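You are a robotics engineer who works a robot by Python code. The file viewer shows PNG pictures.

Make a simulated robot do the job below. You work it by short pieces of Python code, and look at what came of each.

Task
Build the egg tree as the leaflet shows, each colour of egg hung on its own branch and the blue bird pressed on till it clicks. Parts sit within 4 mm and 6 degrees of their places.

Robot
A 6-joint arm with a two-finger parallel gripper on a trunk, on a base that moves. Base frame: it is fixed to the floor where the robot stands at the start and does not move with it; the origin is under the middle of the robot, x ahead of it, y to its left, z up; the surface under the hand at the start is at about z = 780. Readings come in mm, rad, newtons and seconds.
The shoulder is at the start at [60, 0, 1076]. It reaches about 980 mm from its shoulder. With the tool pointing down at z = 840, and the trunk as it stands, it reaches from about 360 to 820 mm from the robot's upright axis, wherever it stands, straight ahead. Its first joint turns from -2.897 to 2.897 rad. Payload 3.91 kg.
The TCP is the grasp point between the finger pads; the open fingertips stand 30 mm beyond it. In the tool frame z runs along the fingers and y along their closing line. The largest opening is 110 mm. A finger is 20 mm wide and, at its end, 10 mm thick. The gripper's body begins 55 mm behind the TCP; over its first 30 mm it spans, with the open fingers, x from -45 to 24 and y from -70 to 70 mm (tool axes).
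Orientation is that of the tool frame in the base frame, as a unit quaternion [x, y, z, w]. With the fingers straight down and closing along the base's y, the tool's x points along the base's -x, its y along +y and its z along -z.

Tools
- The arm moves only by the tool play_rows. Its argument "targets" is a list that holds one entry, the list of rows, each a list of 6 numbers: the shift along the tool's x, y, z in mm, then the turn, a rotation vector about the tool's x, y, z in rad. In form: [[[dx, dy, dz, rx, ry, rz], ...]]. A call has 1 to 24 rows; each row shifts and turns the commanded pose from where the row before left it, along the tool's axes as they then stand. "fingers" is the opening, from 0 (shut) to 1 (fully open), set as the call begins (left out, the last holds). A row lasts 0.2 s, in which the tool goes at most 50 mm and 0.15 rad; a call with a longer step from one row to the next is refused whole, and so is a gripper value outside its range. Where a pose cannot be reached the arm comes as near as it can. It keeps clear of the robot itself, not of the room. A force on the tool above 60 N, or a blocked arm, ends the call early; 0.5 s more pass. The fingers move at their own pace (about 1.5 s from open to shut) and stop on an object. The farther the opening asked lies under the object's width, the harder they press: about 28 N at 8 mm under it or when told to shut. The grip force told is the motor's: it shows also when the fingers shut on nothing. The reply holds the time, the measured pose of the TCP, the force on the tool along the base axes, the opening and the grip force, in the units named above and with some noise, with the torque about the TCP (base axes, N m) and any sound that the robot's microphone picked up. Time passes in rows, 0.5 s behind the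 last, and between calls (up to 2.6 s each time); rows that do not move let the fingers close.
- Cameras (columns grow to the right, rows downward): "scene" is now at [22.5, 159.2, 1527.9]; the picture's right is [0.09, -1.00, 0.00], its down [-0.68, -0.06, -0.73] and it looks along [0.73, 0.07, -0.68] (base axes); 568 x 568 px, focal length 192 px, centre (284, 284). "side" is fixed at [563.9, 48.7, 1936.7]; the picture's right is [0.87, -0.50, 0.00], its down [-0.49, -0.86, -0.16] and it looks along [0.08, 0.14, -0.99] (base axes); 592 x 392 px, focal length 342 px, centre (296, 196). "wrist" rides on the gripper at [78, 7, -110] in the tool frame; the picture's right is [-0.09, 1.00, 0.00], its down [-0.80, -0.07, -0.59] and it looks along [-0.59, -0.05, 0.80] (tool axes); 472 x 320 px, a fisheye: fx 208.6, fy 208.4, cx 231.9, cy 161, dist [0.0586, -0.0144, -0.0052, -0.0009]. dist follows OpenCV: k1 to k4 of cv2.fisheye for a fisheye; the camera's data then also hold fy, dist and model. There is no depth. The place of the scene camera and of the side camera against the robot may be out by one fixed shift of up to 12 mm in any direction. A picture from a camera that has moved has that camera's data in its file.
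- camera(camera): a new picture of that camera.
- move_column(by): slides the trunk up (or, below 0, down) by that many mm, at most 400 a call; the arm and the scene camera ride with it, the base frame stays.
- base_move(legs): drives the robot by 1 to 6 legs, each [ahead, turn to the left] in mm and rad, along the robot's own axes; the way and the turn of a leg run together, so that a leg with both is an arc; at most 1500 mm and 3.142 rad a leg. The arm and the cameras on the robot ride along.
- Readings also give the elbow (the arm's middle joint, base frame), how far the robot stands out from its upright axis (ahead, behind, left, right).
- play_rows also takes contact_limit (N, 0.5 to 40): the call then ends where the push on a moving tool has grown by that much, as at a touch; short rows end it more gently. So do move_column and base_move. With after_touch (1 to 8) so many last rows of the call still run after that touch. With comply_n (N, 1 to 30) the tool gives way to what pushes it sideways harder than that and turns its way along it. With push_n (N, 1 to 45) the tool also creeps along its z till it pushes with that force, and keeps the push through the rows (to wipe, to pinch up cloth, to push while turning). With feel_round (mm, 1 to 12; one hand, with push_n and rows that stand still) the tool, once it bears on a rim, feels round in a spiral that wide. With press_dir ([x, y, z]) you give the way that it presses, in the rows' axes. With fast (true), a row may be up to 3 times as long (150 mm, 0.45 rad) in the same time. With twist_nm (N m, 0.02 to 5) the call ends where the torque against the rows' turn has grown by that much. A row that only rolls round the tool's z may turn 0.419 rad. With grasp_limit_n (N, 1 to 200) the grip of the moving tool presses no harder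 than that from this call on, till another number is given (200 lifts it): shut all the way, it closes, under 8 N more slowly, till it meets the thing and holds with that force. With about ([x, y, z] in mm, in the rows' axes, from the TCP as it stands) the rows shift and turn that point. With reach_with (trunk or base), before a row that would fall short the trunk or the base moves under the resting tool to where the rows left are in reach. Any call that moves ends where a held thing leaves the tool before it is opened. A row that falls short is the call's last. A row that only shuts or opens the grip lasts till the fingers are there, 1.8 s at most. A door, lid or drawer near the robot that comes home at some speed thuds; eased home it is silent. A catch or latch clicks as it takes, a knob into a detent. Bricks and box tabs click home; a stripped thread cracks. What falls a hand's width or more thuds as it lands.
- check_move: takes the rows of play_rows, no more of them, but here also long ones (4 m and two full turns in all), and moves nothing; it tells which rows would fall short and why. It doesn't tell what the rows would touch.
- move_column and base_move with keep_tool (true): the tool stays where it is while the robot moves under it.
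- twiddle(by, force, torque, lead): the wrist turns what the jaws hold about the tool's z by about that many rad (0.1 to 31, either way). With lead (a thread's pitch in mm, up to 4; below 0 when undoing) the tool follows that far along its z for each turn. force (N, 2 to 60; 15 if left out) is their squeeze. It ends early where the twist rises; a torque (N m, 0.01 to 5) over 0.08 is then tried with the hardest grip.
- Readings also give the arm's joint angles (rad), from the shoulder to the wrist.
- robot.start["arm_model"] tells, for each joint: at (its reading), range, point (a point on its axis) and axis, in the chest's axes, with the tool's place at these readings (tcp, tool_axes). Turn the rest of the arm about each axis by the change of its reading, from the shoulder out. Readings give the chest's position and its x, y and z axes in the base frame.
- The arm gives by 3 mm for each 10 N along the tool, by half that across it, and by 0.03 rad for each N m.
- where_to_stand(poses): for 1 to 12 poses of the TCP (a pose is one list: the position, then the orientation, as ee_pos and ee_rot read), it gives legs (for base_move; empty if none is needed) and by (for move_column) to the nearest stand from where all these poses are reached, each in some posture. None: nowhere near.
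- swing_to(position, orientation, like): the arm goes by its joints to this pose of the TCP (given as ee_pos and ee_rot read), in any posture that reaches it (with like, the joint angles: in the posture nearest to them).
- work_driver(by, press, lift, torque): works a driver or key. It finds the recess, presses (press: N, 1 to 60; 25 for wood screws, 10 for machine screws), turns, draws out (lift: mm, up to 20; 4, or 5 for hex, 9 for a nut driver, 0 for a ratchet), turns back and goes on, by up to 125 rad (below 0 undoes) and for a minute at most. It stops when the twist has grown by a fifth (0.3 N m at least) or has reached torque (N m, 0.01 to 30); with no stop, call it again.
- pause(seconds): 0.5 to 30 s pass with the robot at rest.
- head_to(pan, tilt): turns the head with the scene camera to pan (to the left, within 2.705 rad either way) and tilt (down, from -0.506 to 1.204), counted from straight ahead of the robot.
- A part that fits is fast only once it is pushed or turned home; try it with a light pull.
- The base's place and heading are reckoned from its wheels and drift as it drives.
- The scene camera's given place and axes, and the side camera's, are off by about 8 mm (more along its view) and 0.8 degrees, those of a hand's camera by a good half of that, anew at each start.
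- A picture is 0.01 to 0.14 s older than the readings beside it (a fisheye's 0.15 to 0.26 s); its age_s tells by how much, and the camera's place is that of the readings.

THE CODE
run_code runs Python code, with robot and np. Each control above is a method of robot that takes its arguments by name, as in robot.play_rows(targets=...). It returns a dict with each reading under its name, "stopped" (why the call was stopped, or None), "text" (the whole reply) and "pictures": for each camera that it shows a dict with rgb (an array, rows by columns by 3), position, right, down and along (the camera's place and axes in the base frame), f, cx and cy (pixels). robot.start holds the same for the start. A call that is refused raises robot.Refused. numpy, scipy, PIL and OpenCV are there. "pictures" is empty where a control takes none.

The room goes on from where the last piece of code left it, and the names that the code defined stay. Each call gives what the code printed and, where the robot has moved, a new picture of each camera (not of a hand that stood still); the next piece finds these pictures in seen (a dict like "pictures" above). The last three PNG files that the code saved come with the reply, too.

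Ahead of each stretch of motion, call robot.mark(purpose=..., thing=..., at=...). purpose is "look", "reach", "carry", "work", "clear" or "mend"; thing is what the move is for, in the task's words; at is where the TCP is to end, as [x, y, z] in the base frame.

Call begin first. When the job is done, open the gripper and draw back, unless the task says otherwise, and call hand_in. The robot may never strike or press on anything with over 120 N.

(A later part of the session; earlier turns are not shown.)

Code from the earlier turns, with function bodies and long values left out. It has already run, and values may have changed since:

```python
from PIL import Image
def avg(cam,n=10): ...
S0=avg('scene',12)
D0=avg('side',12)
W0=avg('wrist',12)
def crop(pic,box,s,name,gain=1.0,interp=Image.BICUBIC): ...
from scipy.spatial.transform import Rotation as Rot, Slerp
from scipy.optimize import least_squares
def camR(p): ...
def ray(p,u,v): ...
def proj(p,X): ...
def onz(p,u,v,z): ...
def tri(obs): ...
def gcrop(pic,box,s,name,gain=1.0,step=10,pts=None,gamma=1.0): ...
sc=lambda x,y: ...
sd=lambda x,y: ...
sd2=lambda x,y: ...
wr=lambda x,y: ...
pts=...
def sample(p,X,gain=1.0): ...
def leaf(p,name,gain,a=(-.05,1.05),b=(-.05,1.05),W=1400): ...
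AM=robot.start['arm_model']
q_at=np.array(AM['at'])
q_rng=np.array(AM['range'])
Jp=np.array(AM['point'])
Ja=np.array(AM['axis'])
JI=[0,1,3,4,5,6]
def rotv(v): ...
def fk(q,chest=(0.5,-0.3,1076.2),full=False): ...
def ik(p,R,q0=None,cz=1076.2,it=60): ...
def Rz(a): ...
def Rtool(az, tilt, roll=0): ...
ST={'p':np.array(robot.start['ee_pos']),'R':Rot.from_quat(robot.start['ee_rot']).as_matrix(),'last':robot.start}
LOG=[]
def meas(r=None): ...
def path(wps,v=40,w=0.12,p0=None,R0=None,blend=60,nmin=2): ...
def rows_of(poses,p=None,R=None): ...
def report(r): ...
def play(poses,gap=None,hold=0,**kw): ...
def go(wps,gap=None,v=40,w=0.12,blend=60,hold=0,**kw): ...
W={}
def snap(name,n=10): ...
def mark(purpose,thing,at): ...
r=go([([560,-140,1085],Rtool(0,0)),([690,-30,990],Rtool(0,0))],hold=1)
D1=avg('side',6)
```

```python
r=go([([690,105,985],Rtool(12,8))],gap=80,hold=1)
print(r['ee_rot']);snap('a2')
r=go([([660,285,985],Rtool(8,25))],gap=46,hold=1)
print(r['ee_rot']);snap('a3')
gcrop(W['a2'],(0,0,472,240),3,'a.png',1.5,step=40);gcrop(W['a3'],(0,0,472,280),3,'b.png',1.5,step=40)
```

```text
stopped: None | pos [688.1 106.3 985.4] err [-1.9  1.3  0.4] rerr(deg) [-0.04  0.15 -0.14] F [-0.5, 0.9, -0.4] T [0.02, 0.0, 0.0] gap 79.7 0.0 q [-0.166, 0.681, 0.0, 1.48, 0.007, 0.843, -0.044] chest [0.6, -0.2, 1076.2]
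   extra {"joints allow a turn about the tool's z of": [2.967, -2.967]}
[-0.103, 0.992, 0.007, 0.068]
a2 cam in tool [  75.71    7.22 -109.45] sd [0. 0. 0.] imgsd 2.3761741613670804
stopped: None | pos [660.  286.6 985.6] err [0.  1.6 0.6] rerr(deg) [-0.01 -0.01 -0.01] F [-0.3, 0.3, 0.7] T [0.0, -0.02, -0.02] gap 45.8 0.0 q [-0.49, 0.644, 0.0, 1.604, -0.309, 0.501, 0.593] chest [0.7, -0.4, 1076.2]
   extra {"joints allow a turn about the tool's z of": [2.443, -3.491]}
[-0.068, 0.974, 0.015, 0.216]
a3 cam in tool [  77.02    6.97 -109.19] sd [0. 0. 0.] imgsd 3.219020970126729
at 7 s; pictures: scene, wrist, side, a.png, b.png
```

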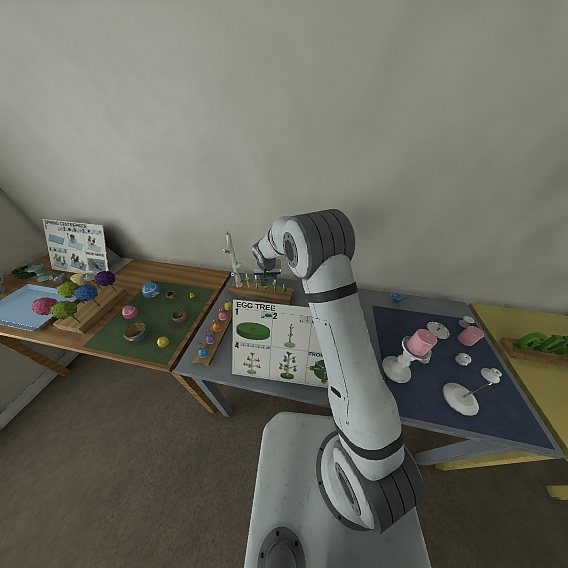

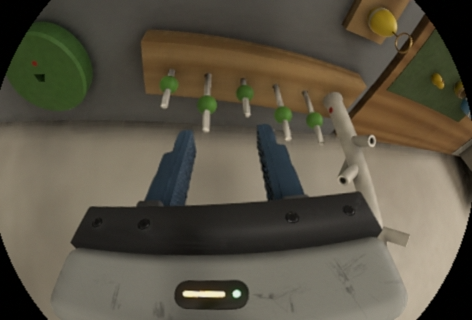

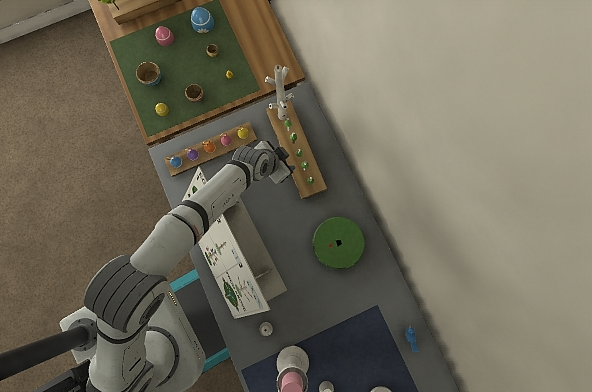

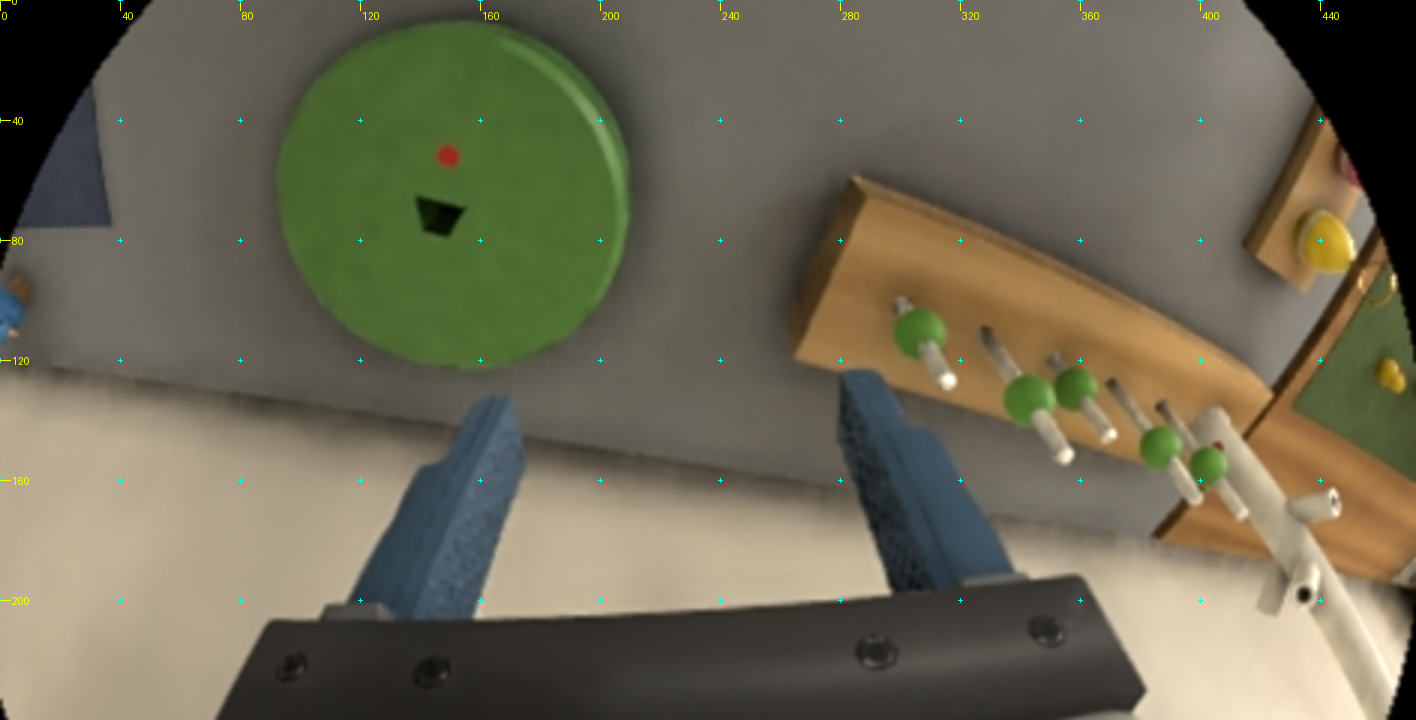

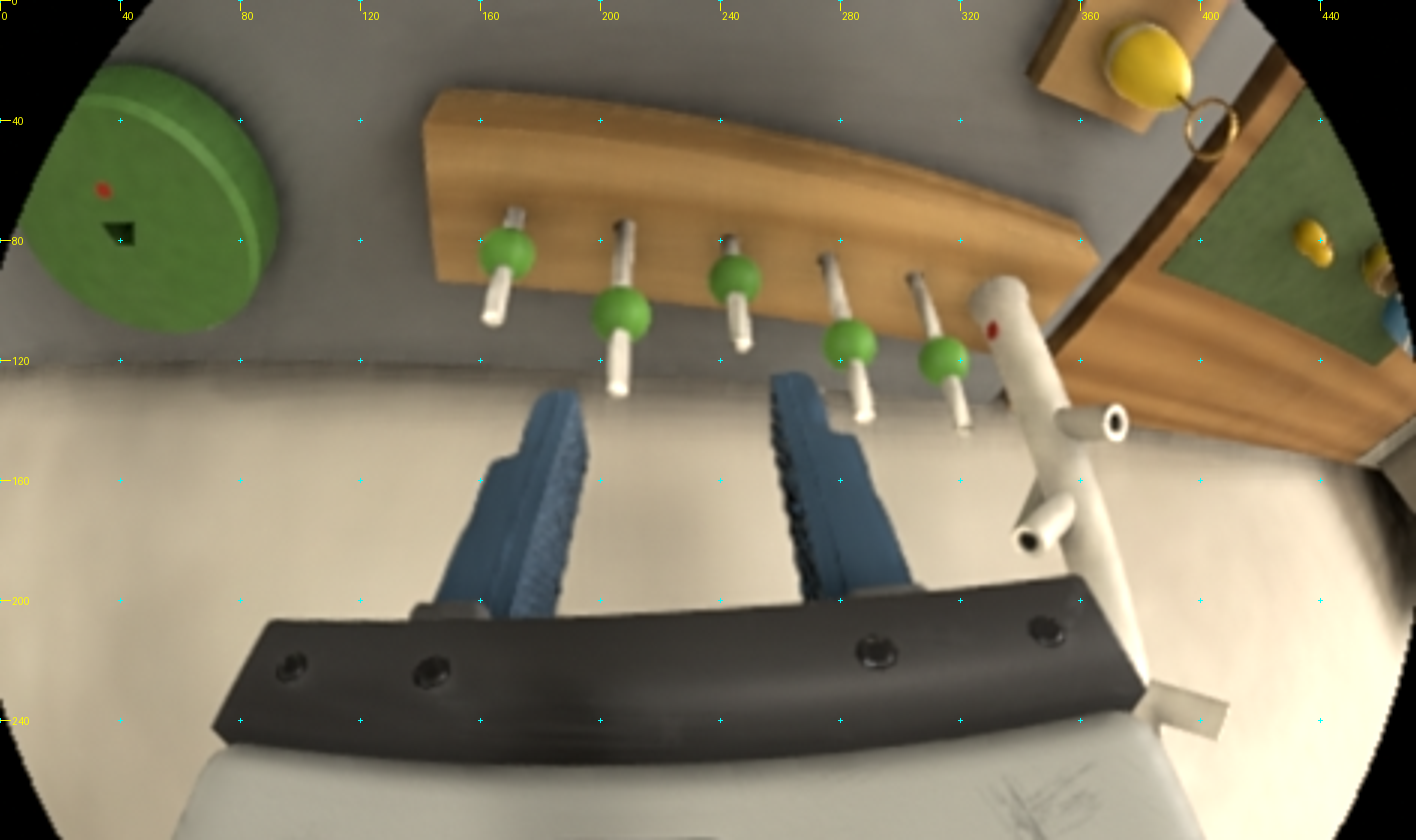

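```python
from scipy import ndimage as ndi
def samp(img,uv):
    uv=np.asarray(uv,float)
    if img.ndim==2: return ndi.map_coordinates(img,[uv[...,1]-.5,uv[...,0]-.5],order=1,mode='nearest')
    return np.stack([samp(img[...,k],uv) for k in range(3)],-1)
def ballfit(p,u,v,Rr=11,dist=300):
    g=p['rgb'][...,1]-p['rgb'][...,0]
    o,d=ray(p,u,v);ang=Rr/dist
    for it in range(3):
        e1=np.cross(d,[0,0,1]);e1/=np.linalg.norm(e1);e2=np.cross(d,e1);E=[]
        for a in np.linspace(0,2*np.pi,60,endpoint=False):
            t=np.linspace(0.55,1.5,40)*ang;dd=d+np.outer(np.tan(t),np.cos(a)*e1+np.sin(a)*e2)
            pr=samp(g,proj(p,o+dd*100));hi=pr[:8].mean();lo=pr[-8:].mean()
            if hi<10 or lo>6:continue
            m=(hi+lo)/2;k=np.where((pr[:-1]>=m)&(pr[1:]<m))[0]
            if len(k)!=1:continue
            k=k[0];f=(pr[k]-m)/(pr[k]-pr[k+1]);x=dd[k]*(1-f)+dd[k+1]*f;E.append(x/np.linalg.norm(x))
        E=np.array(E)
        def res(x):
            c=d+x[0]*e1+x[1]*e2;c/=np.linalg.norm(c);return (np.arccos(np.clip(E@c,-1,1))-x[2])*p['f']
        s=least_squares(res,[0,0,ang],loss='soft_l1',f_scale=.2);d=d+s.x[0]*e1+s.x[1]*e2;d/=np.linalg.norm(d);ang=s.x[2]
    return proj(p,o+d*100),ang*dist,len(E)
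def blob(p,u,v,rad,fn):
    a=fn(p['rgb']);V,U=np.mgrid[:a.shape[0],:a.shape[1]]+.5
    for i in range(3):
        m=np.hypot(U-u,V-v)<rad;lo=np.percentile(a[m],25);hi=a[m].max();w=np.clip((a-lo)/(hi-lo)-.25,0,.5)*m
        u,v=(w*U).sum()/w.sum(),(w*V).sum()/w.sum()
    return np.array([u,v])
red=lambda a:a[...,0]-a[...,1]; dark=lambda a:-a.sum(-1)
OBS={}
def ob(pic,name,uv): OBS[(pic,name)]=np.array(uv,float)
B0={'b1':[747,418,870],'b2':[740,369,869],'b3':[733,320,839],'b4':[725,271,869],'b5':[718,223,839]}
for pic,dd in {'start':{'b1':(424.7,198.7),'b2':(416.7,199.2),'b3':(402.5,193),'b4':(397.2,200),'b5':(381,193.5)},
 'a1':{'b5':(391,108),'b4':(423,121.7),'b2':(451.5,130.3)},
 'a2':{'b5':(306.7,111),'b4':(343,133),'b3':(358.5,129),'b2':(386.7,148.7),'b1':(403,155)},
 'a3':{'b5':(169,84.7),'b4':(207,104.7),'b3':(245,93),'b2':(283,114.7),'b1':(314.5,120)}}.items():
    for k,uv in dd.items():
        c,R_,n=ballfit(W[pic],*uv,11,np.linalg.norm(W[pic]['position']-B0[k]));print(pic,k,c,round(R_,2),n);ob(pic,k,c)
for pic,uv in {'a1':(252,69),'a2':(149,52),'a3':(34.5,63)}.items(): ob(pic,'dot',blob(W[pic],*uv,7,red))
def mosaic(items,name,cols=4):
    w=max(i.size[0] for i in items);h=max(i.size[1] for i in items);M=Image.new('RGB',(w*cols,h*((len(items)+cols-1)//cols)))
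    for k,i in enumerate(items):M.paste(i,(k%cols*w,k//cols*h))
    M.save(name)
def patch(p,u,v,h=15,s=12,gain=1.7,**kw):
    u=int(round(u));v=int(round(v));return gcrop(p,(u-h,v-h,u+h,v+h),s,None,gain,step=5,**kw)
mosaic([patch(W['a2'],147,72),patch(W['a3'],40,78),patch(W['a2'],168,143,gain=2.5),patch(W['a2'],284,135,gain=2.5),patch(W['a3'],190,141,gain=2.5),patch(W['a3'],262,136,gain=2.5),patch(W['start'],224,190,gain=2.5),patch(W['a1'],108,106,gain=2.5),patch(W['a2'],37,75,gain=2.5),patch(W['a2'],266,118),patch(W['a3'],146,93),patch(W['a3'],343,25)],'a.png')
mosaic([gcrop(W['a3'],(310,80,420,260),7,None,1.2),gcrop(W['a2'],(380,120,472,260),8,None,1.2)],'b.png',2)
for k,p in W.items(): print(k,np.degrees(Rot.from_matrix(p['tR'].T@camR(p)@(W0['tR'].T@camR(W0)).T).as_rotvec()))
```

```text
start b1 [425.09 198.52] 10.56 60
start b2 [416.64 199.23] 11.04 60
start b3 [402.67 192.85] 10.44 42
start b4 [396.96 200.22] 10.69 60
start b5 [381.   193.46] 10.8 60
a1 b5 [391.41 108.56] 11.76 52
a1 b4 [423.22 121.78] 12.08 49
a1 b2 [451.75 130.42] 11.36 57
a2 b5 [306.61 111.62] 11.96 49
a2 b4 [343.14 133.6 ] 11.82 44
a2 b3 [358.55 129.89] 11.59 43
a2 b2 [386.76 149.16] 11.22 60
a2 b1 [402.87 155.71] 11.1 60
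a3 b5 [168.87  84.87] 11.71 51
a3 b4 [207.03 105.19] 11.78 52
a3 b3 [245.    93.59] 11.66 51
a3 b2 [283.04 115.11] 11.67 56
a3 b1 [314.64 120.34] 11.5 60
start [0. 0. 0.]
a1 [ 0.1   0.11 -0.08]
a2 [0.13 0.1  0.13]
a3 [ 0.08 -0.07  0.07]
at 7 s; pictures: a.png, b.png
```

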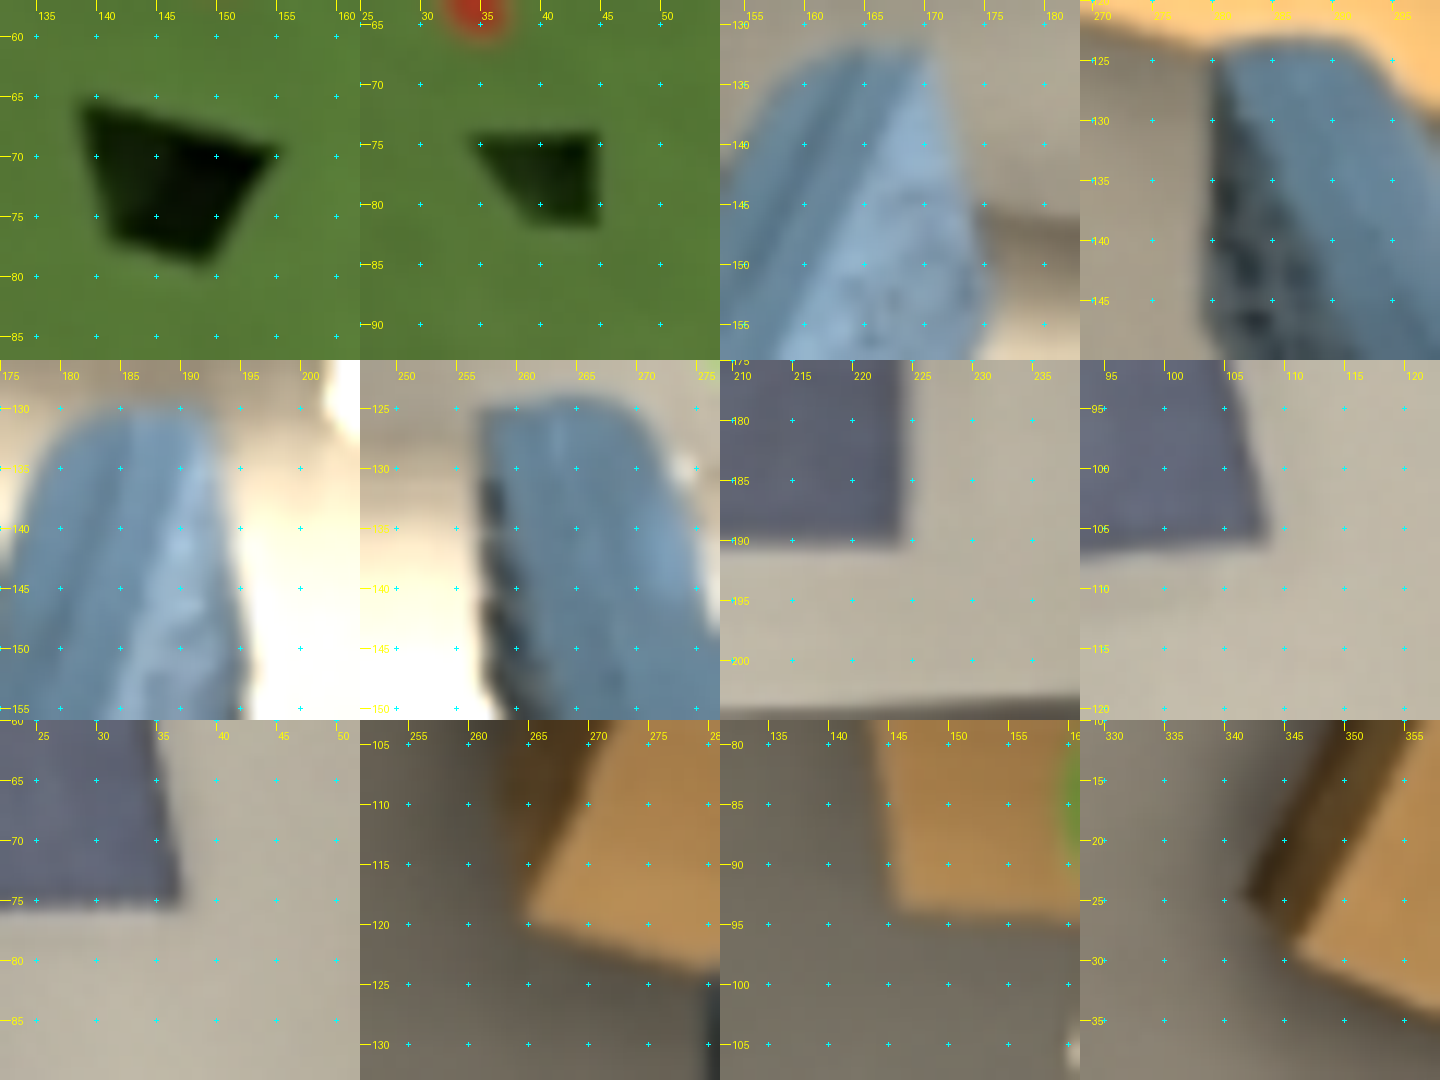

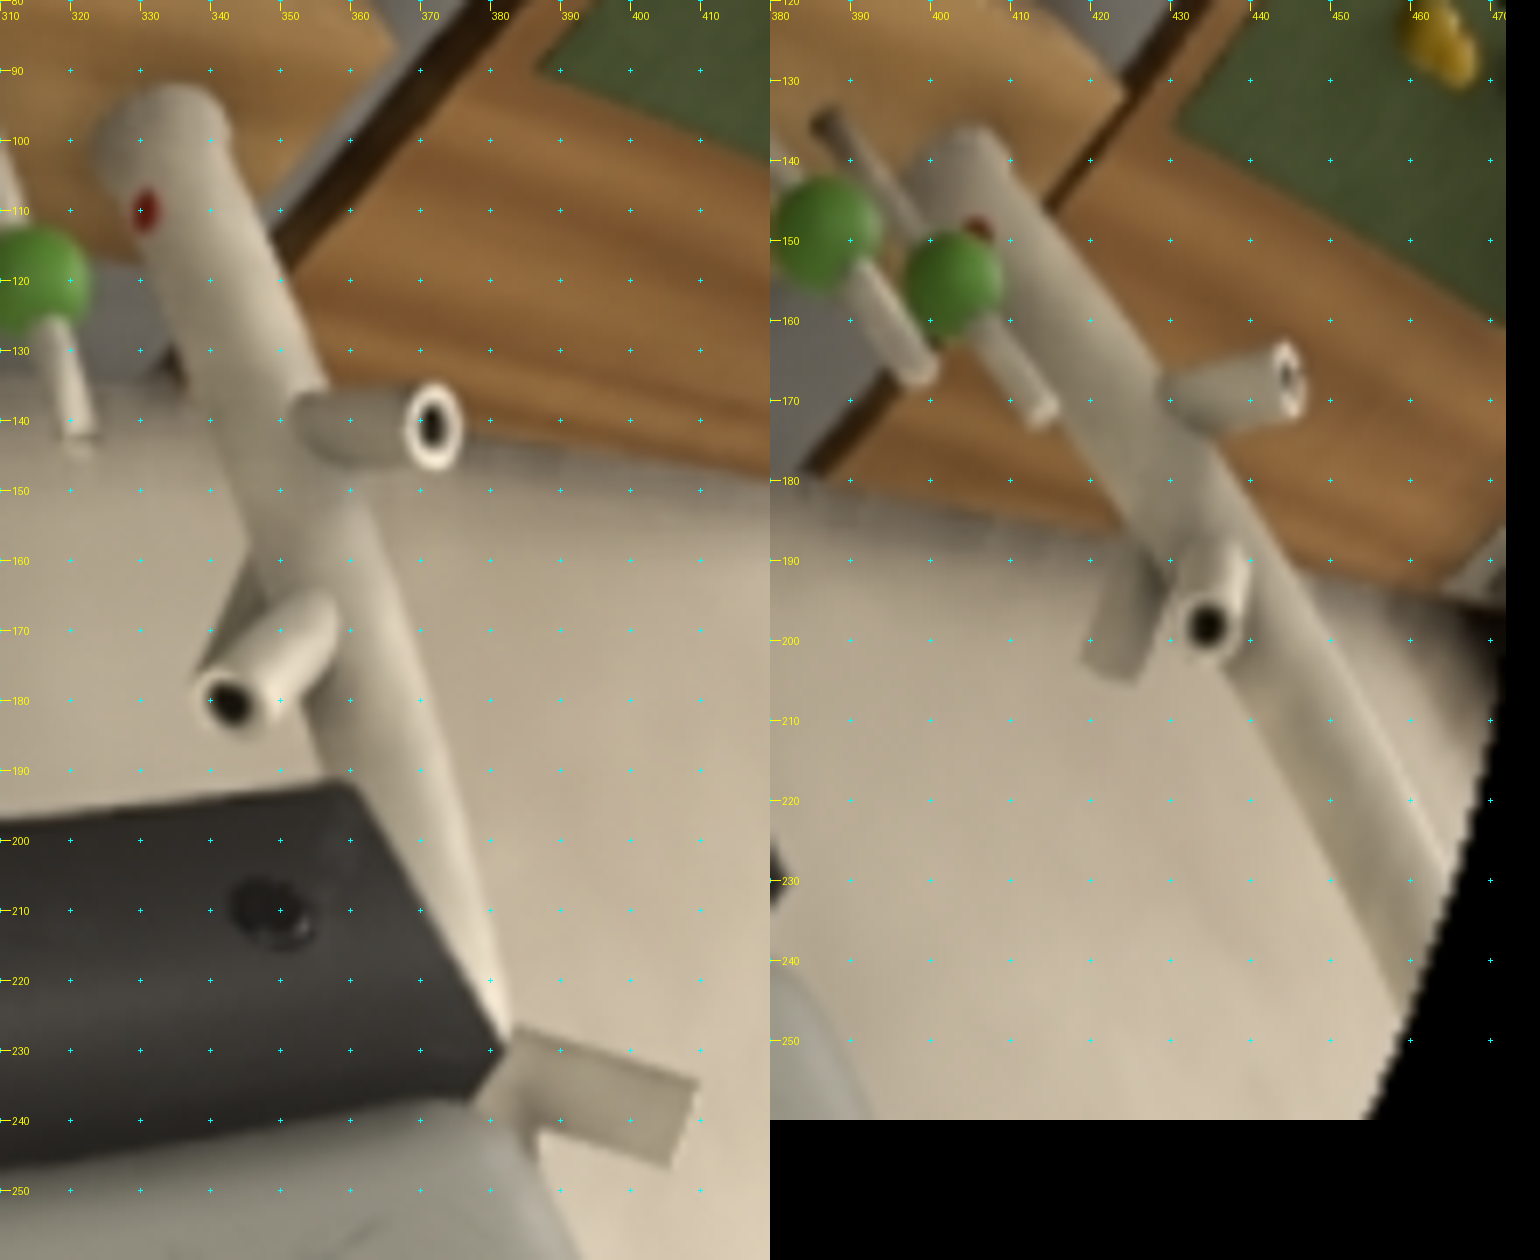

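```python
for k,uv in zip(['h1','h2','h3','h4'],[(240.4,82.9),(258.0,85.5),(251.5,96.4),(242.8,95.0)]): ob('a1',k,uv)
for k,uv in zip(['h1','h2','h3','h4'],[(138.3,65.2),(155.8,69.3),(149.3,79.5),(141.0,77.3)]): ob('a2',k,uv)
for k,uv in zip(['h1','h2','h3','h4'],[(33.7,74.0),(45.0,73.9),(45.0,82.0),(39.0,81.7)]): ob('a3',k,uv)
ob('start','mat',(224.2,190.6));ob('a1','mat',(108.9,106.4));ob('a2','mat',(37.3,75.6))
ob('a1','rackBR',(354.0,123.0));ob('a2','rackBR',(264.6,119.7));ob('a3','rackBR',(145.6,93.8))
ob('a3','sL',blob(W['a3'],371.8,141,3.5,dark));ob('a3','sF',blob(W['a3'],343,180.7,4.5,dark));ob('a2','sL',(444.7,167.4));ob('a2','sF',blob(W['a2'],434.6,198.2,3.8,dark))
ob('start','sF',(441.8,218.0));ob('start','tdot',(427.0,192.7));ob('a3','tdot',blob(W['a3'],330.7,110,4,red))
W['scene']=S0;W['side']=D0
for k in ['b1','b2','b3','b4','b5','trunktop','pegtop','yellow','pink','orange','purple','blue','LTL','LTR','LBL','LBR']:
    ob('scene',k,pts[k][0][1:]);ob('side',k,pts[k][1][1:])
ob('start','LTR',pts['LTR'][2][1:])
ob('scene','dot',blob(S0,326,303.3,3,red));ob('side','dot',blob(D0,330.5,245.5,4,red))
ob('scene','sL',(232.6,274.5));ob('side','sL',sd2(183,459)[1:]);ob('scene','sF',(241.3,264.5));ob('side','sF',sd2(315,467)[1:]);ob('side','tdot',sd2(305,547)[1:])
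ob('scene','sUL',(223.6,251.3));ob('side','sUL',sd2(147,218)[1:]);ob('a3','sUL',(407.8,240.6))
ob('a2','sR',(422.1,204.2));ob('side','sR',sd2(381,362)[1:])
ob('side','mat',(377.8,304.8));ob('scene','mat',(372.5,305.7));ob('side','rackBR',sd2(695,1200)[1:])
FOBS=[(110.1,(10,-1),(151.4,134.3)),(110.1,(-10,-1),(158.6,154.5)),(110.1,(10,1),(299.4,122.7)),(110.1,(-10,1),(297.8,144.5)),
(79.9,(10,-1),(170.3,131.8)),(79.9,(-10,-1),(175.8,152.8)),(79.9,(10,1),(279.8,124.0)),(79.9,(-10,1),(279.0,146.3)),
(45.9,(10,-1),(192.8,130.1)),(45.9,(-10,-1),(196.3,151.8)),(45.9,(10,1),(256.5,125.0)),(45.9,(-10,1),(256.9,147.8))]
def mount():
    ws=[p for p in W.values() if 'tp' in p]
    return np.mean([p['tR'].T@(p['position']-p['tp']) for p in ws],0),Rot.from_matrix([p['tR'].T@camR(p) for p in ws]).mean().as_matrix()
def mk(p,pos,R):
    q=dict(p);q['position']=pos;q['right'],q['down'],q['along']=R.T;return q
def corr(p,x): 
    R=camR(p);return mk(p,p['position']+R@x[:3],R@rotv(x[3:6]/1000))
CAL={};PT={};C={}
def BA(usefingers=True,sp=0.4,sr=1.0,verbose=True):
    Mp,MR=mount();pics=sorted({a for a,b in OBS});names=sorted({b for a,b in OBS if sum(1 for c,d in OBS if d==b)>1})
    X0=[PT[n] if n in PT else tri([(W[a],*OBS[a,b]) for a,b in OBS if b==n])[0] for n in names]
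    x0=np.r_[CAL.get('he',np.zeros(6)),0,0,0,np.zeros(6*len(pics)),np.ravel(X0)]
    idx={a:[(names.index(d),OBS[c,d]) for c,d in OBS if c==a and d in names] for a in pics}
    def cams(x): return {a:(corr(corr(W[a],x[9+6*i:15+6*i]),x[:6]) if 'tp' in W[a] else corr(W[a],x[9+6*i:15+6*i])) for i,a in enumerate(pics)}
    def res(x,show=False):
        X=x[9+6*len(pics):].reshape(-1,3);cs=cams(x);out=[x[:3]/4,x[3:6]/7,x[6:9]/[0.7,0.5,0.5]]
        for i,a in enumerate(pics):
            d=x[9+6*i:15+6*i];w='tp' in W[a]
            out.append(d/([sp]*3+[sr]*3 if w else [12]*3+[14]*3))
            e=proj(cs[a],X[[k for k,_ in idx[a]]])-np.array([uv for _,uv in idx[a]]);out.append(e.ravel()/(0.3 if w else 0.5))
            if show: print(a,d,'rms',np.sqrt((e**2).mean()).round(2),[(names[k],ee) for (k,_),ee in zip(idx[a],e) if np.abs(ee).max()>.7])
        ct=corr(mk(W0,Mp,MR),x[:6]);e=proj(ct,np.array([[s[0]*(1+x[7]/10),s[1]*(g/2+x[8]),30+x[6]] for g,s,uv in FOBS]))-np.array([uv for g,s,uv in FOBS])
        if show: print('fingers',e.mean(0),e.std(0),x[6:9],'cam in tool',ct['position'])
        if usefingers: out.append(e.ravel()/0.6)
        return np.concatenate(out)
    s=least_squares(res,x0,loss='soft_l1',f_scale=2);x=s.x;cov=np.sqrt(np.diag(np.linalg.inv(s.jac.T@s.jac)))
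    print('hand-eye',x[:6],'+-',cov[:6]);res(x,verbose)
    CAL.update(he=x[:6],M=(Mp,MR));C.update(cams(x))
    for n,X,c in zip(names,x[9+6*len(pics):].reshape(-1,3),cov[9+6*len(pics):].reshape(-1,3)):
        PT[n]=X
        if verbose: print(n,X,c)
BA(False,verbose=False);BA()
```

```text
hand-eye [ 5.71 -0.22  2.83  1.99 13.19 -2.02] +- [3.19 2.23 2.09 3.17 2.28 2.58]
hand-eye [ 2.74 -3.84  3.01  1.06 10.24 -1.79] +- [0.32 0.64 1.17 3.07 1.65 1.76]
a1 [-0.31  0.63  0.2  -0.94 -1.17  0.58] rms 0.1 []
a2 [ 0.45 -0.54 -0.06  0.73  1.06 -0.75] rms 0.09 []
a3 [-0.15  0.07 -0.09 -0.07 -0.44  0.1 ] rms 0.07 []
scene [ 3.48 -3.64 -5.68 -0.21 -0.16 -0.78] rms 0.12 []
side [-1.84 -2.84 -1.85 -1.31  4.38  5.77] rms 0.09 []
start [ 0.14 -0.03 -0.05  0.15  0.75  0.23] rms 0.15 []
fingers [-0.01 -0.01] [0.29 0.29] [-0.3  -0.42  0.39] cam in tool [  77.76   10.31 -104.59]
LBL [303.17 380.41 785.35] [1.99 2.28 5.09]
LBR [286.17 -39.21 785.39] [1.99 1.83 4.95]
LTL [ 453.87  373.94 1042.39] [1.86 2.17 3.53]
LTR [ 434.77  -45.52 1043.05] [1.31 1.24 1.73]
b1 [751.39 417.66 870.12] [1.55 1.18 1.47]
b2 [743.78 368.16 870.07] [1.33 0.86 1.32]
b3 [736.43 319.09 840.21] [1.32 0.73 1.42]
b4 [728.57 269.73 870.4 ] [1.14 0.57 1.22]
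b5 [721.28 220.18 840.4 ] [1.1  0.54 1.26]
blue [364.93 512.14 810.64] [2.02 2.79 5.01]
dot [671.57   6.44 813.43] [1.02 0.56 1.47]
h1 [690.21 -10.6  812.37] [1.05 0.61 1.54]
h2 [695.66  13.54 812.26] [1.05 0.57 1.5 ]
h3 [710.61   3.75 813.13] [1.08 0.6  1.54]
h4 [707.43  -8.25 813.38] [1.07 0.61 1.56]
mat [ 708.89 -238.41  779.9 ] [1.29 0.99 1.83]
orange [488.86 500.42 809.87] [2.09 2.69 4.96]
pegtop [ 759.64  472.35 1132.05] [2.62 2.4  3.44]
pink [549.49 492.83 812.96] [2.17 2.66 4.99]
purple [426.5  505.83 810.88] [2.03 2.72 4.94]
rackBR [759.77 173.09 813.31] [1.19 0.57 1.4 ]
sF [754.19 435.75 961.13] [1.52 1.18 1.17]
sL [723.49 477.48 920.88] [1.55 1.54 1.34]
sR [796.42 465.26 941.91] [1.82 2.11 1.55]
sUL [ 732.28  497.31 1050.76] [1.74 1.6  1.08]
tdot [757.38 457.14 842.18] [2.13 1.79 2.11]
trunktop [ 760.15  473.49 1119.28] [2.6 2.4 3.5]
yellow [610.59 485.8  813.58] [2.33 2.75 5.15]
at 7 s; pictures: none, as the robot has not moved
```

```python
def uv_(az,el=0): a,e=np.radians([az,el]);return np.array([np.cos(a)*np.cos(e),np.sin(a)*np.cos(e),np.sin(e)])
Z=np.array([0,0,1.])
def boxpts(lo,hi,st=6):
    g=[np.linspace(l,h,max(2,int((h-l)/st)+1)) for l,h in zip(lo,hi)];G=np.stack(np.meshgrid(*g,indexing='ij'),-1).reshape(-1,3)
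    return G[(np.isclose(G,lo)|np.isclose(G,hi)).any(1)]
from functools import lru_cache
@lru_cache(None)
def handpts(gap):
    g=gap/2;L=[]
    def add(n,P,r=0):L.append((n,np.c_[P,np.full(len(P),r)]))
    f=np.r_[boxpts((-10,g,5),(10,g+10,30),4),boxpts((-10,g,-55),(10,g+17,5),5)]
    add('finger',np.r_[f,f*[1,-1,1]])
    add('body',boxpts((-45,-70,-115),(26,70,-55),9))
    add('cam',np.r_[boxpts((60,-17,-135),(102,33,-90),10),boxpts((26,-10,-140),(70,25,-110),12)])
    add('flange',np.array([[0,0,z] for z in(-130,-155,-180,-205)],float),45)
    return np.concatenate([a for n,a in L]),sum([[n]*len(a) for n,a in L],[])
def sdf(o,P):
    if o[0]=='cap':
        _,a,b,r=o;ab=b-a;t=np.clip((P-a)@ab/max(ab@ab,1e-9),0,1);return np.linalg.norm(P-a-t[:,None]*ab,axis=1)-r
    if o[0]=='cyl':
        _,a,b,r=o;L=np.linalg.norm(b-a);u=(b-a)/L;t=(P-a)@u;d=np.c_[np.linalg.norm(P-a-t[:,None]*u,axis=1)-r,np.abs(t-L/2)-L/2]
    if o[0]=='box':
        _,c,R,h=o;d=np.abs((P-c)@R)-h
    return np.linalg.norm(np.maximum(d,0),axis=1)+np.minimum(d.max(1),0)
A=lambda *x:np.array(x,float)
ENV={}
ENV['table']=('box',A(550,0,759),Rz(-4.8),A(305,1500,20))
print('wall/table edge',onz(C['a1'],20,160.5,779),onz(C['a1'],240,163.5,779),onz(C['a1'],430,165,779))
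ENV['wall']=('box',A(905,0,1000),Rz(-4.8),A(50,1500,1000))
e1=PT['LTL']-PT['LTR'];e1/=np.linalg.norm(e1);e2=PT['LTL']+PT['LTR']-PT['LBL']-PT['LBR'];e2-=e1*(e1@e2);e2/=np.linalg.norm(e2)
ENV['leaflet']=('box',(PT['LTL']+PT['LTR']+PT['LBL']+PT['LBR'])/4,np.array([e1,e2,np.cross(e1,e2)]).T,A(212,152,3))
sdC=lambda x,y,z:onz(C['side'],150+x/4,50+y/4,z)
print('foot',sdC(325,520,781),sdC(548,962,781),'struts',sdC(355,610,781),sdC(490,877,781))
for i,(x,y) in enumerate([(355,610),(490,877)]):
    b=sdC(x,y,781);ENV['strut%d'%i]=('cap',b,A(445,b[1],1020),5)
ENV['rack']=('box',A(740,345,796),Rz(-8.66),A(46,165,17))
HB=A(701,-0.4,813);ENV['base']=('cyl',HB-34*Z,HB,85)
ENV['eggrack']=('box',A(488,500,785),Rz(-6.1),A(152,35,8))
for k in B0:
    ENV[k]=('cyl',PT[k]*[1,1,0]+790*Z,PT[k]+41*Z,4);ENV[k+'ball']=('cap',PT[k],PT[k],11.5)
EG=['yellow','pink','orange','purple','blue']
for k in EG:
    ENV[k]=('cap',PT[k]-3*Z,PT[k]+8*Z,18);ENV[k+'ring']=('cyl',PT[k]+A(0,-4,52),PT[k]+A(0,4,52),17)
ENV['candle']=('cyl',A(430,-235,780),A(430,-235,1040),60)
SOCK={'L':(-90,108),'R':(90,128),'F':(0,148),'UL':(-125,238),'UR':(125,258)}
def trunkenv(c,az):
    E={'trunk':('cyl',c,c+306*Z,14),'peg':('cyl',c+306*Z,c+321*Z,4)}
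    for k,(a,h) in SOCK.items():
        m=c+36.7*uv_(az+a)+h*Z;E['s'+k]=('cyl',m-40*uv_(az+a,35),m,8)
    return E
T0=A(760,471.4,813);ENV.update(trunkenv(T0,-99.4))
def clear(p,R,gap,q=None,skip=(),cz=None,top=4,env=None):
    cz=cz or ST['last']['chest position'][2]
    H,N=handpts(round(gap));P=H[:,:3]@R.T+p;r=H[:,3]
    if q is not None:
        _,_,J,_=fk(q,(0.5,-0.3,cz),True)
        P=np.r_[P,np.linspace(J[4],J[3],12),np.linspace(J[3],J[2],5),np.linspace(J[2],J[1],12)];r=np.r_[r,np.linspace(35,42,12),[52]*5,[60]*12];N=N+['fore']*17+['upper']*12
    out=[]
    for k,o in (env or ENV).items():
        d=sdf(o,P)-r
        if k in skip: d=np.where(np.array(N)=='finger',999,d)
        i=d.argmin();out.append((round(float(d[i]),1),k,N[i]))
    return sorted(out)[:top]
def wire(o,cam=None):
    if o[0]=='cyl':
        _,a,b,r=o;u=(b-a)/np.linalg.norm(b-a);e=np.cross(u,a-cam['position']);e/=np.linalg.norm(e);f=np.cross(u,e);t=np.linspace(0,2*np.pi,20,endpoint=False)[:,None]
        c=r*(np.cos(t)*e+np.sin(t)*f);l=np.linspace(a,b,max(3,int(np.linalg.norm(b-a)/5)));return np.r_[a+c,b+c,l+r*e,l-r*e]
    if o[0]=='cap':
        _,a,b,r=o;u=a-cam['position'];u/=np.linalg.norm(u);e=np.cross(u,Z);e/=np.linalg.norm(e);f=np.cross(u,e);t=np.linspace(0,2*np.pi,24,endpoint=False)[:,None];c=r*(np.cos(t)*e+np.sin(t)*f);return np.r_[a+c,b+c]
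    return np.zeros((0,3))
def overlay(cam,E): return proj(cam,np.concatenate([wire(o,cam) for o in E.values()]))
gcrop(C['a3'],(270,0,440,260),6,'a.png',1.3,pts=overlay(C['a3'],ENV))
qn=np.array(ST['last']['joint angles']);res=[]
for az in (0,5,10,15,20,25,30):
  for tilt in (50,55,60,65,70):
    for h in (45,55,65,70):
        R=Rtool(az,tilt);p=T0+h*Z-17*R[:,2];q,e=ik(p,R,qn);c=clear(p,R,42,q,skip=('trunk',),top=3)
        R2=Rtool(az-93.4,tilt);p2=HB+h*Z-17*R2[:,2];q2,e2=ik(p2,R2,q);c2=clear(p2,R2,42,q2,top=1)
        res.append((min(c[0][0],c2[0][0]),az,tilt,h,c,c2,q,q2,max(e,e2)))
for x in sorted(res,key=lambda x:-x[0])[:14]:print(*x)
```

```text
wall/table edge [ 795.34 -608.87  779.  ] [852.51 -19.49 779.  ] [902.67 489.77 779.  ]
foot [494.91 369.56 781.  ] [475.24 -48.22 781.  ] struts [479.38 287.71 781.  ] [468.06  35.27 781.  ]
3.9 15 65 70 [(3.9, 'sL', 'finger'), (4.8, 'b1ball', 'finger'), (6.2, 'yellow', 'cam')] [(34.9, 'b5ball', 'cam')] [-0.69  1.11  0.    1.27 -2.25  0.51  2.51] [-0.32  1.06  0.    1.39 -1.2   1.31  2.43] 1.6215840755894805e-05
3.3 20 70 70 [(3.3, 'b1ball', 'finger'), (4.3, 'leaflet', 'fore'), (5.6, 'b1', 'finger')] [(27.2, 'rack', 'cam')] [-0.67  1.12  0.    1.32 -2.57  0.58  2.76] [-0.33  1.06  0.    1.46 -1.33  1.31  2.5 ] 5.8238783884679824e-05
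3.1 20 65 70 [(3.1, 'sL', 'finger'), (4.6, 'b1ball', 'finger'), (5.6, 'b1', 'finger')] [(39.6, 'rack', 'cam')] [-0.67  1.1   0.    1.3  -2.46  0.47  2.65] [-0.32  1.03  0.    1.47 -1.28  1.24  2.46] 7.738204121197693e-06
3.1 25 70 70 [(3.1, 'b1', 'finger'), (3.1, 'b1ball', 'finger'), (5.0, 'sL', 'finger')] [(28.9, 'rack', 'cam')] [-0.64  1.11  0.    1.35 -2.77  0.56  2.89] [-0.33  1.03  0.    1.53 -1.41  1.26  2.53] 1.4630570681939458e-05
2.7 15 60 65 [(2.7, 'b1ball', 'finger'), (4.3, 'sL', 'finger'), (7.7, 'b1', 'finger')] [(38.3, 'b5ball', 'cam')] [-0.69  1.11  0.    1.24 -2.07  0.42  2.34] [-0.3   1.04  0.    1.41 -1.15  1.24  2.4 ] 4.1435372679353915e-05
2.5 20 60 65 [(2.5, 'b1ball', 'finger'), (3.6, 'sL', 'finger'), (5.6, 'b1', 'finger')] [(46.3, 'rack', 'cam')] [-0.66  1.09  0.    1.27 -2.29  0.37  2.49] [-0.3   1.01  0.    1.48 -1.22  1.17  2.42] 1.0532570124709954e-05
2.5 25 60 65 [(2.5, 'b1ball', 'finger'), (3.1, 'b1', 'finger'), (3.5, 'sL', 'finger')] [(48.3, 'rack', 'cam')] [-0.64  1.08  0.    1.29 -2.56  0.32  2.69] [-0.3   0.98  0.    1.55 -1.3   1.11  2.44] 6.761666864828644e-05
2.5 25 65 70 [(2.5, 'sL', 'finger'), (3.1, 'b1', 'finger'), (4.7, 'b1ball', 'finger')] [(41.3, 'rack', 'cam')] [-0.64  1.09  0.    1.33 -2.69  0.44  2.82] [-0.32  1.    0.    1.54 -1.36  1.18  2.49] 1.1098466679014541e-06
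1.9 15 65 65 [(1.9, 'b1ball', 'finger'), (3.6, 'yellow', 'cam'), (7.2, 'leaflet', 'fore')] [(33.6, 'b5ball', 'cam')] [-0.69  1.12  0.    1.27 -2.26  0.51  2.52] [-0.32  1.07  0.    1.39 -1.2   1.31  2.44] 2.402046756283412e-05
1.7 10 50 70 [(1.7, 'sL', 'finger'), (2.3, 'yellowring', 'cam'), (7.1, 'sF', 'body')] [(39.2, 'b5', 'cam')] [-0.69  1.11  0.    1.11 -1.3   0.41  1.63] [-0.27  1.    0.    1.36 -0.96  1.19  2.29] 1.0038399484347129e-06
1.3 15 55 65 [(1.3, 'sL', 'finger'), (3.5, 'b1ball', 'finger'), (7.7, 'b1', 'finger')] [(38.6, 'b5', 'cam')] [-0.68  1.1   0.    1.2  -1.78  0.35  2.05] [-0.29  1.    0.    1.42 -1.09  1.17  2.35] 1.7707082517663416e-05
1.3 20 65 65 [(1.3, 'b1ball', 'finger'), (5.6, 'b1', 'finger'), (7.0, 'sL', 'finger')] [(34.9, 'rack', 'cam')] [-0.67  1.11  0.    1.3  -2.47  0.47  2.66] [-0.32  1.04  0.    1.47 -1.28  1.24  2.46] 9.898821804045844e-06
1.2 10 50 45 [(1.2, 'yellowring', 'cam'), (2.1, 'b1ball', 'finger'), (2.9, 'sL', 'body')] [(29.0, 'base', 'finger')] [-0.69  1.15  0.    1.1  -1.36  0.4   1.7 ] [-0.27  1.04  0.    1.35 -0.97  1.17  2.32] 4.842372753593628e-06
1.2 10 50 55 [(1.2, 'yellowring', 'cam'), (2.1, 'b1ball', 'finger'), (4.6, 'sL', 'finger')] [(33.5, 'b5', 'cam')] [-0.69  1.13  0.    1.11 -1.34  0.4   1.67] [-0.27  1.02  0.    1.36 -0.96  1.17  2.31] 5.583521443784962e-06
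at 7 s; pictures: a.png
```

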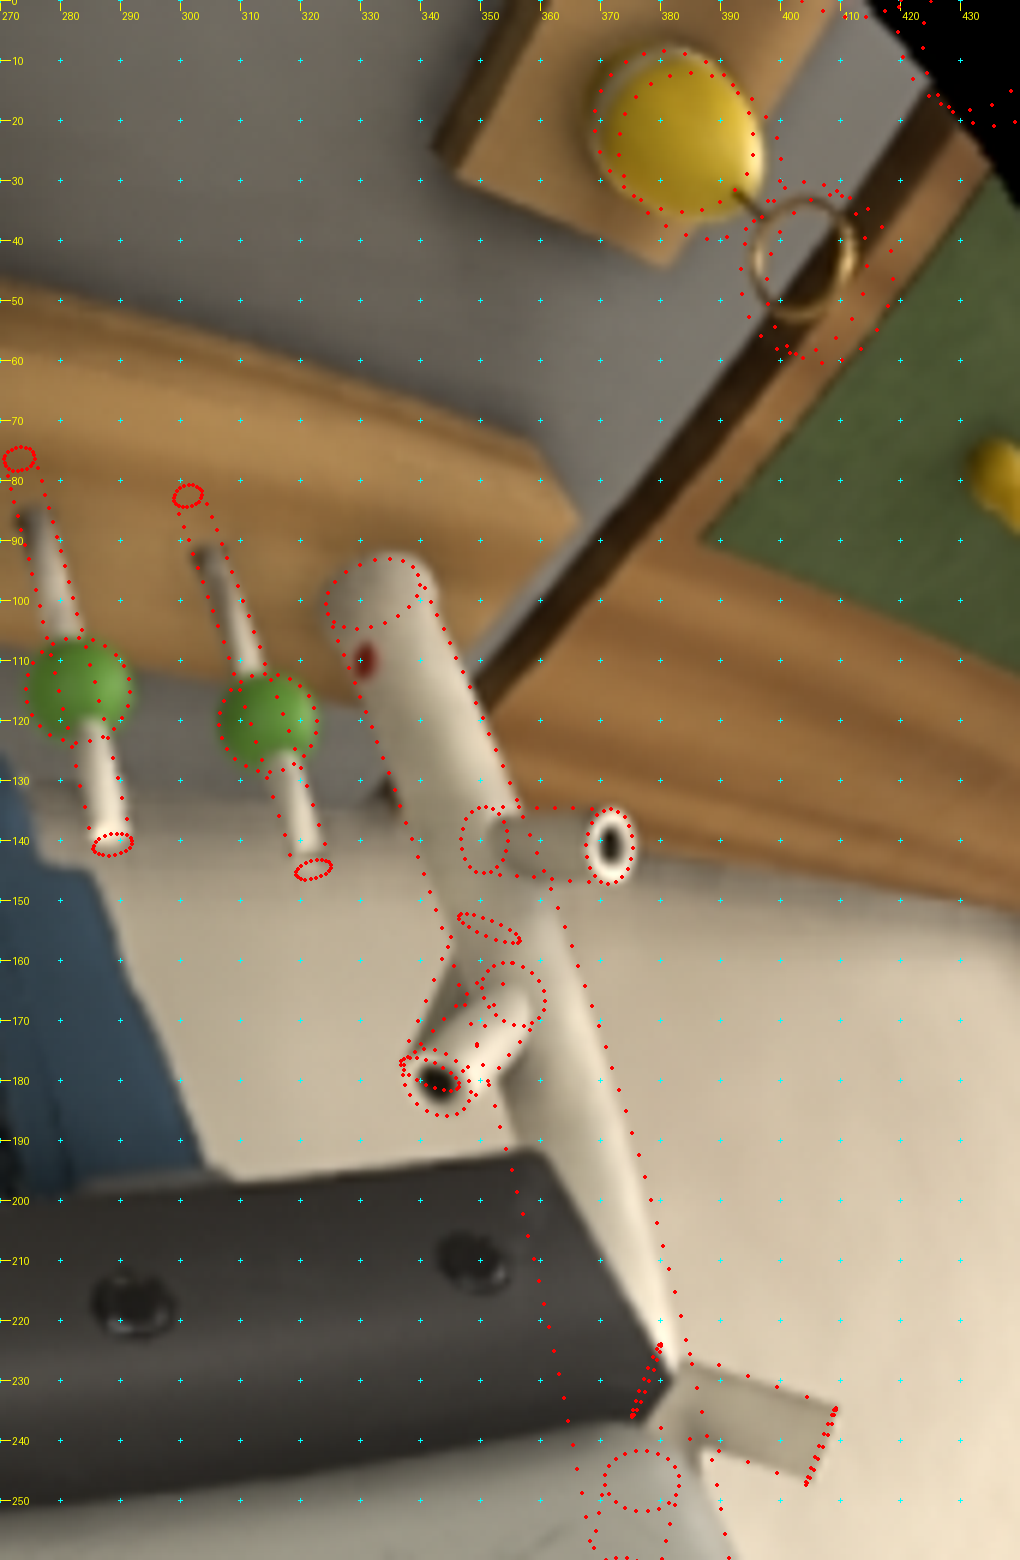

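```python
res=[]
for az in (-15,-9.4,-5,0,5):
  for tilt in (50,54,58,62):
    for h in (75,80,85,90,95,100):
        R=Rtool(az,tilt);p=T0+h*Z-17*R[:,2];q,e=ik(p,R,qn);c=clear(p,R,40,q,skip=('trunk',),top=4);c1=clear(p,R,28,None,skip=('trunk',),top=1)
        R2=Rtool(az-93.4,tilt);p2=HB+h*Z-17*R2[:,2];q2,e2=ik(p2,R2,q);c2=clear(p2,R2,42,q2,top=1)
        res.append((min(c[0][0],c2[0][0],c1[0][0]*2),az,tilt,h,c,c1,c2,q,q2,round(max(e,e2),3)))
for x in sorted(res,key=lambda x:-x[0])[:10]:print(*x)
```

```text
11.2 -9.4 50 90 [(11.2, 'yellowring', 'cam'), (12.0, 'sL', 'finger'), (12.6, 'trunk', 'body'), (12.7, 'sR', 'finger')] [(6.0, 'sL', 'finger')] [(54.4, 'b5', 'cam')] [-0.75  1.2   0.    0.87 -1.05  0.78  1.6 ] [-0.24  1.1   0.    1.08 -0.76  1.48  2.31] 0.0
11.1 -9.4 50 95 [(11.1, 'sF', 'finger'), (12.0, 'sL', 'finger'), (12.0, 'sR', 'finger'), (12.6, 'trunk', 'body')] [(6.0, 'sL', 'finger')] [(58.2, 'b5', 'cam')] [-0.75  1.19  0.    0.87 -1.05  0.78  1.59] [-0.24  1.09  0.    1.08 -0.76  1.49  2.31] 0.0
8.9 -9.4 54 100 [(8.9, 'sF', 'finger'), (11.0, 'yellowring', 'cam'), (12.0, 'sR', 'finger'), (12.5, 'sL', 'finger')] [(5.9, 'sF', 'finger')] [(51.7, 'b5', 'cam')] [-0.76  1.18  0.    0.91 -1.18  0.78  1.71] [-0.25  1.11  0.    1.06 -0.8   1.55  2.31] 0.0
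8.5 -15 50 100 [(8.5, 'sF', 'finger'), (10.0, 'sL', 'finger'), (11.3, 'sR', 'finger'), (12.6, 'trunk', 'body')] [(4.8, 'sL', 'finger')] [(57.5, 'wall', 'body')] [-0.77  1.24  0.    0.76 -1.    0.9   1.58] [-0.23  1.12  0.    0.99 -0.71  1.58  2.32] 0.0
8.5 -5 54 100 [(8.5, 'sF', 'finger'), (10.0, 'sL', 'finger'), (11.0, 'yellowring', 'cam'), (11.5, 'sR', 'finger')] [(4.4, 'sL', 'finger')] [(51.7, 'b5', 'cam')] [-0.75  1.14  0.    0.99 -1.23  0.69  1.72] [-0.26  1.08  0.    1.13 -0.84  1.48  2.31] 0.0
7.8 -9.4 50 100 [(7.8, 'sF', 'finger'), (12.0, 'sR', 'finger'), (12.4, 'sL', 'finger'), (12.6, 'trunk', 'body')] [(4.9, 'sF', 'finger')] [(62.0, 'b5', 'cam')] [-0.75  1.18  0.    0.87 -1.04  0.78  1.58] [-0.24  1.08  0.    1.09 -0.76  1.49  2.3 ] 0.0
7.6 -5 50 95 [(9.6, 'sL', 'finger'), (10.6, 'sF', 'finger'), (11.7, 'sR', 'finger'), (12.6, 'trunk', 'body')] [(3.8, 'sL', 'finger')] [(58.2, 'b5', 'cam')] [-0.74  1.15  0.    0.95 -1.09  0.69  1.59] [-0.25  1.06  0.    1.15 -0.8   1.42  2.29] 0.0
7.4 -15 54 100 [(9.3, 'sL', 'finger'), (9.4, 'sF', 'finger'), (11.3, 'sR', 'finger'), (11.4, 'yellowring', 'cam')] [(3.7, 'sL', 'finger')] [(56.5, 'wall', 'body')] [-0.78  1.23  0.    0.8  -1.11  0.89  1.69] [-0.24  1.16  0.    0.96 -0.76  1.64  2.33] 0.0
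7.2 -5 50 100 [(7.2, 'sF', 'finger'), (10.7, 'sL', 'finger'), (11.4, 'sR', 'finger'), (12.6, 'trunk', 'body')] [(4.6, 'sF', 'finger')] [(62.2, 'b5', 'cam')] [-0.74  1.15  0.    0.95 -1.08  0.69  1.58] [-0.25  1.05  0.    1.15 -0.8   1.43  2.29] 0.0
6.6 -5 50 90 [(9.3, 'sL', 'finger'), (11.2, 'yellowring', 'cam'), (12.3, 'sR', 'finger'), (12.6, 'trunk', 'body')] [(3.3, 'sL', 'finger')] [(54.3, 'b5', 'cam')] [-0.74  1.16  0.    0.94 -1.1   0.69  1.6 ] [-0.25  1.06  0.    1.15 -0.8   1.42  2.3 ] 0.0
at 7 s; pictures: none, as the robot has not moved
```

```python
def chk(poses,gap,skip=(),q=None,env=None,top=4,cz=None,quiet=False):
    q=np.array(ST['last']['joint angles']) if q is None else q;best={};em=0;qs=[q];cz=cz or ST['last']['chest position'][2]
    for i,(p,R) in enumerate(poses):
        q,e=ik(p,R,q,cz);em=max(em,e);qs.append(q)
        for d,k,n in clear(p,R,gap,q,skip,cz=cz,env=env):
            if d<best.get(k,(999,))[0]:best[k]=(d,k,n,i)
    qs=np.array(qs);b=sorted(best.values())[:top]
    if not quiet: print('n',len(poses),'ikerr',round(em,3),'maxdq',np.abs(np.diff(qs,axis=0)).max().round(2),'min|q5|',np.abs(qs[:,5]).min().round(2),'qend',q,b)
    return b[0][0] if em<0.01 else -999,q
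RT=Rtool(-9.4,50);pT=T0+94*Z-17*RT[:,2];pre=pT-72*uv_(-9.4)+15*Z
ps=path([([640,420,975],Rtool(-3,40)),(pre,RT)],v=35)
c,q=chk(ps,44)
if c>10:
    mark('reach','trunk of the egg tree',pT)
    play(ps,gap=42,hold=1);snap('a4');C['a4']=corr(W['a4'],CAL['he'])
    gcrop(C['a4'],(100,0,330,220),6,'a.png',1.3,pts=overlay(C['a4'],ENV))
```

```text
n 8 ikerr 0.0 maxdq 0.27 min|q5| 0.48 qend [-0.84  1.04  0.    1.14 -1.15  0.78  1.8 ] [(22.7, 'sL', 'finger', 7), (31.4, 'leaflet', 'cam', 3), (31.4, 'pinkring', 'cam', 7), (45.8, 'trunk', 'finger', 7)]
stopped: None | pos [675.7 485.2 933.6] err [-0.42 -0.09  0.67] rerr(deg) [0.17 0.15 0.11] F [0.5, 0.5, 0.7] T [0.03, 0.03, 0.0] gap 42.1 0.0 q [-0.836, 1.033, 0.0, 1.154, -1.15, 0.782, 1.798] chest [0.7, -0.1, 1076.2]
   extra {"joints allow a turn about the tool's z of": [1.222, -4.712]}
a4 cam in tool [  77.16    7.05 -108.89] sd [0. 0. 0.] imgsd 3.92895998904105
at 9 s; pictures: scene, wrist, side, a.png
```

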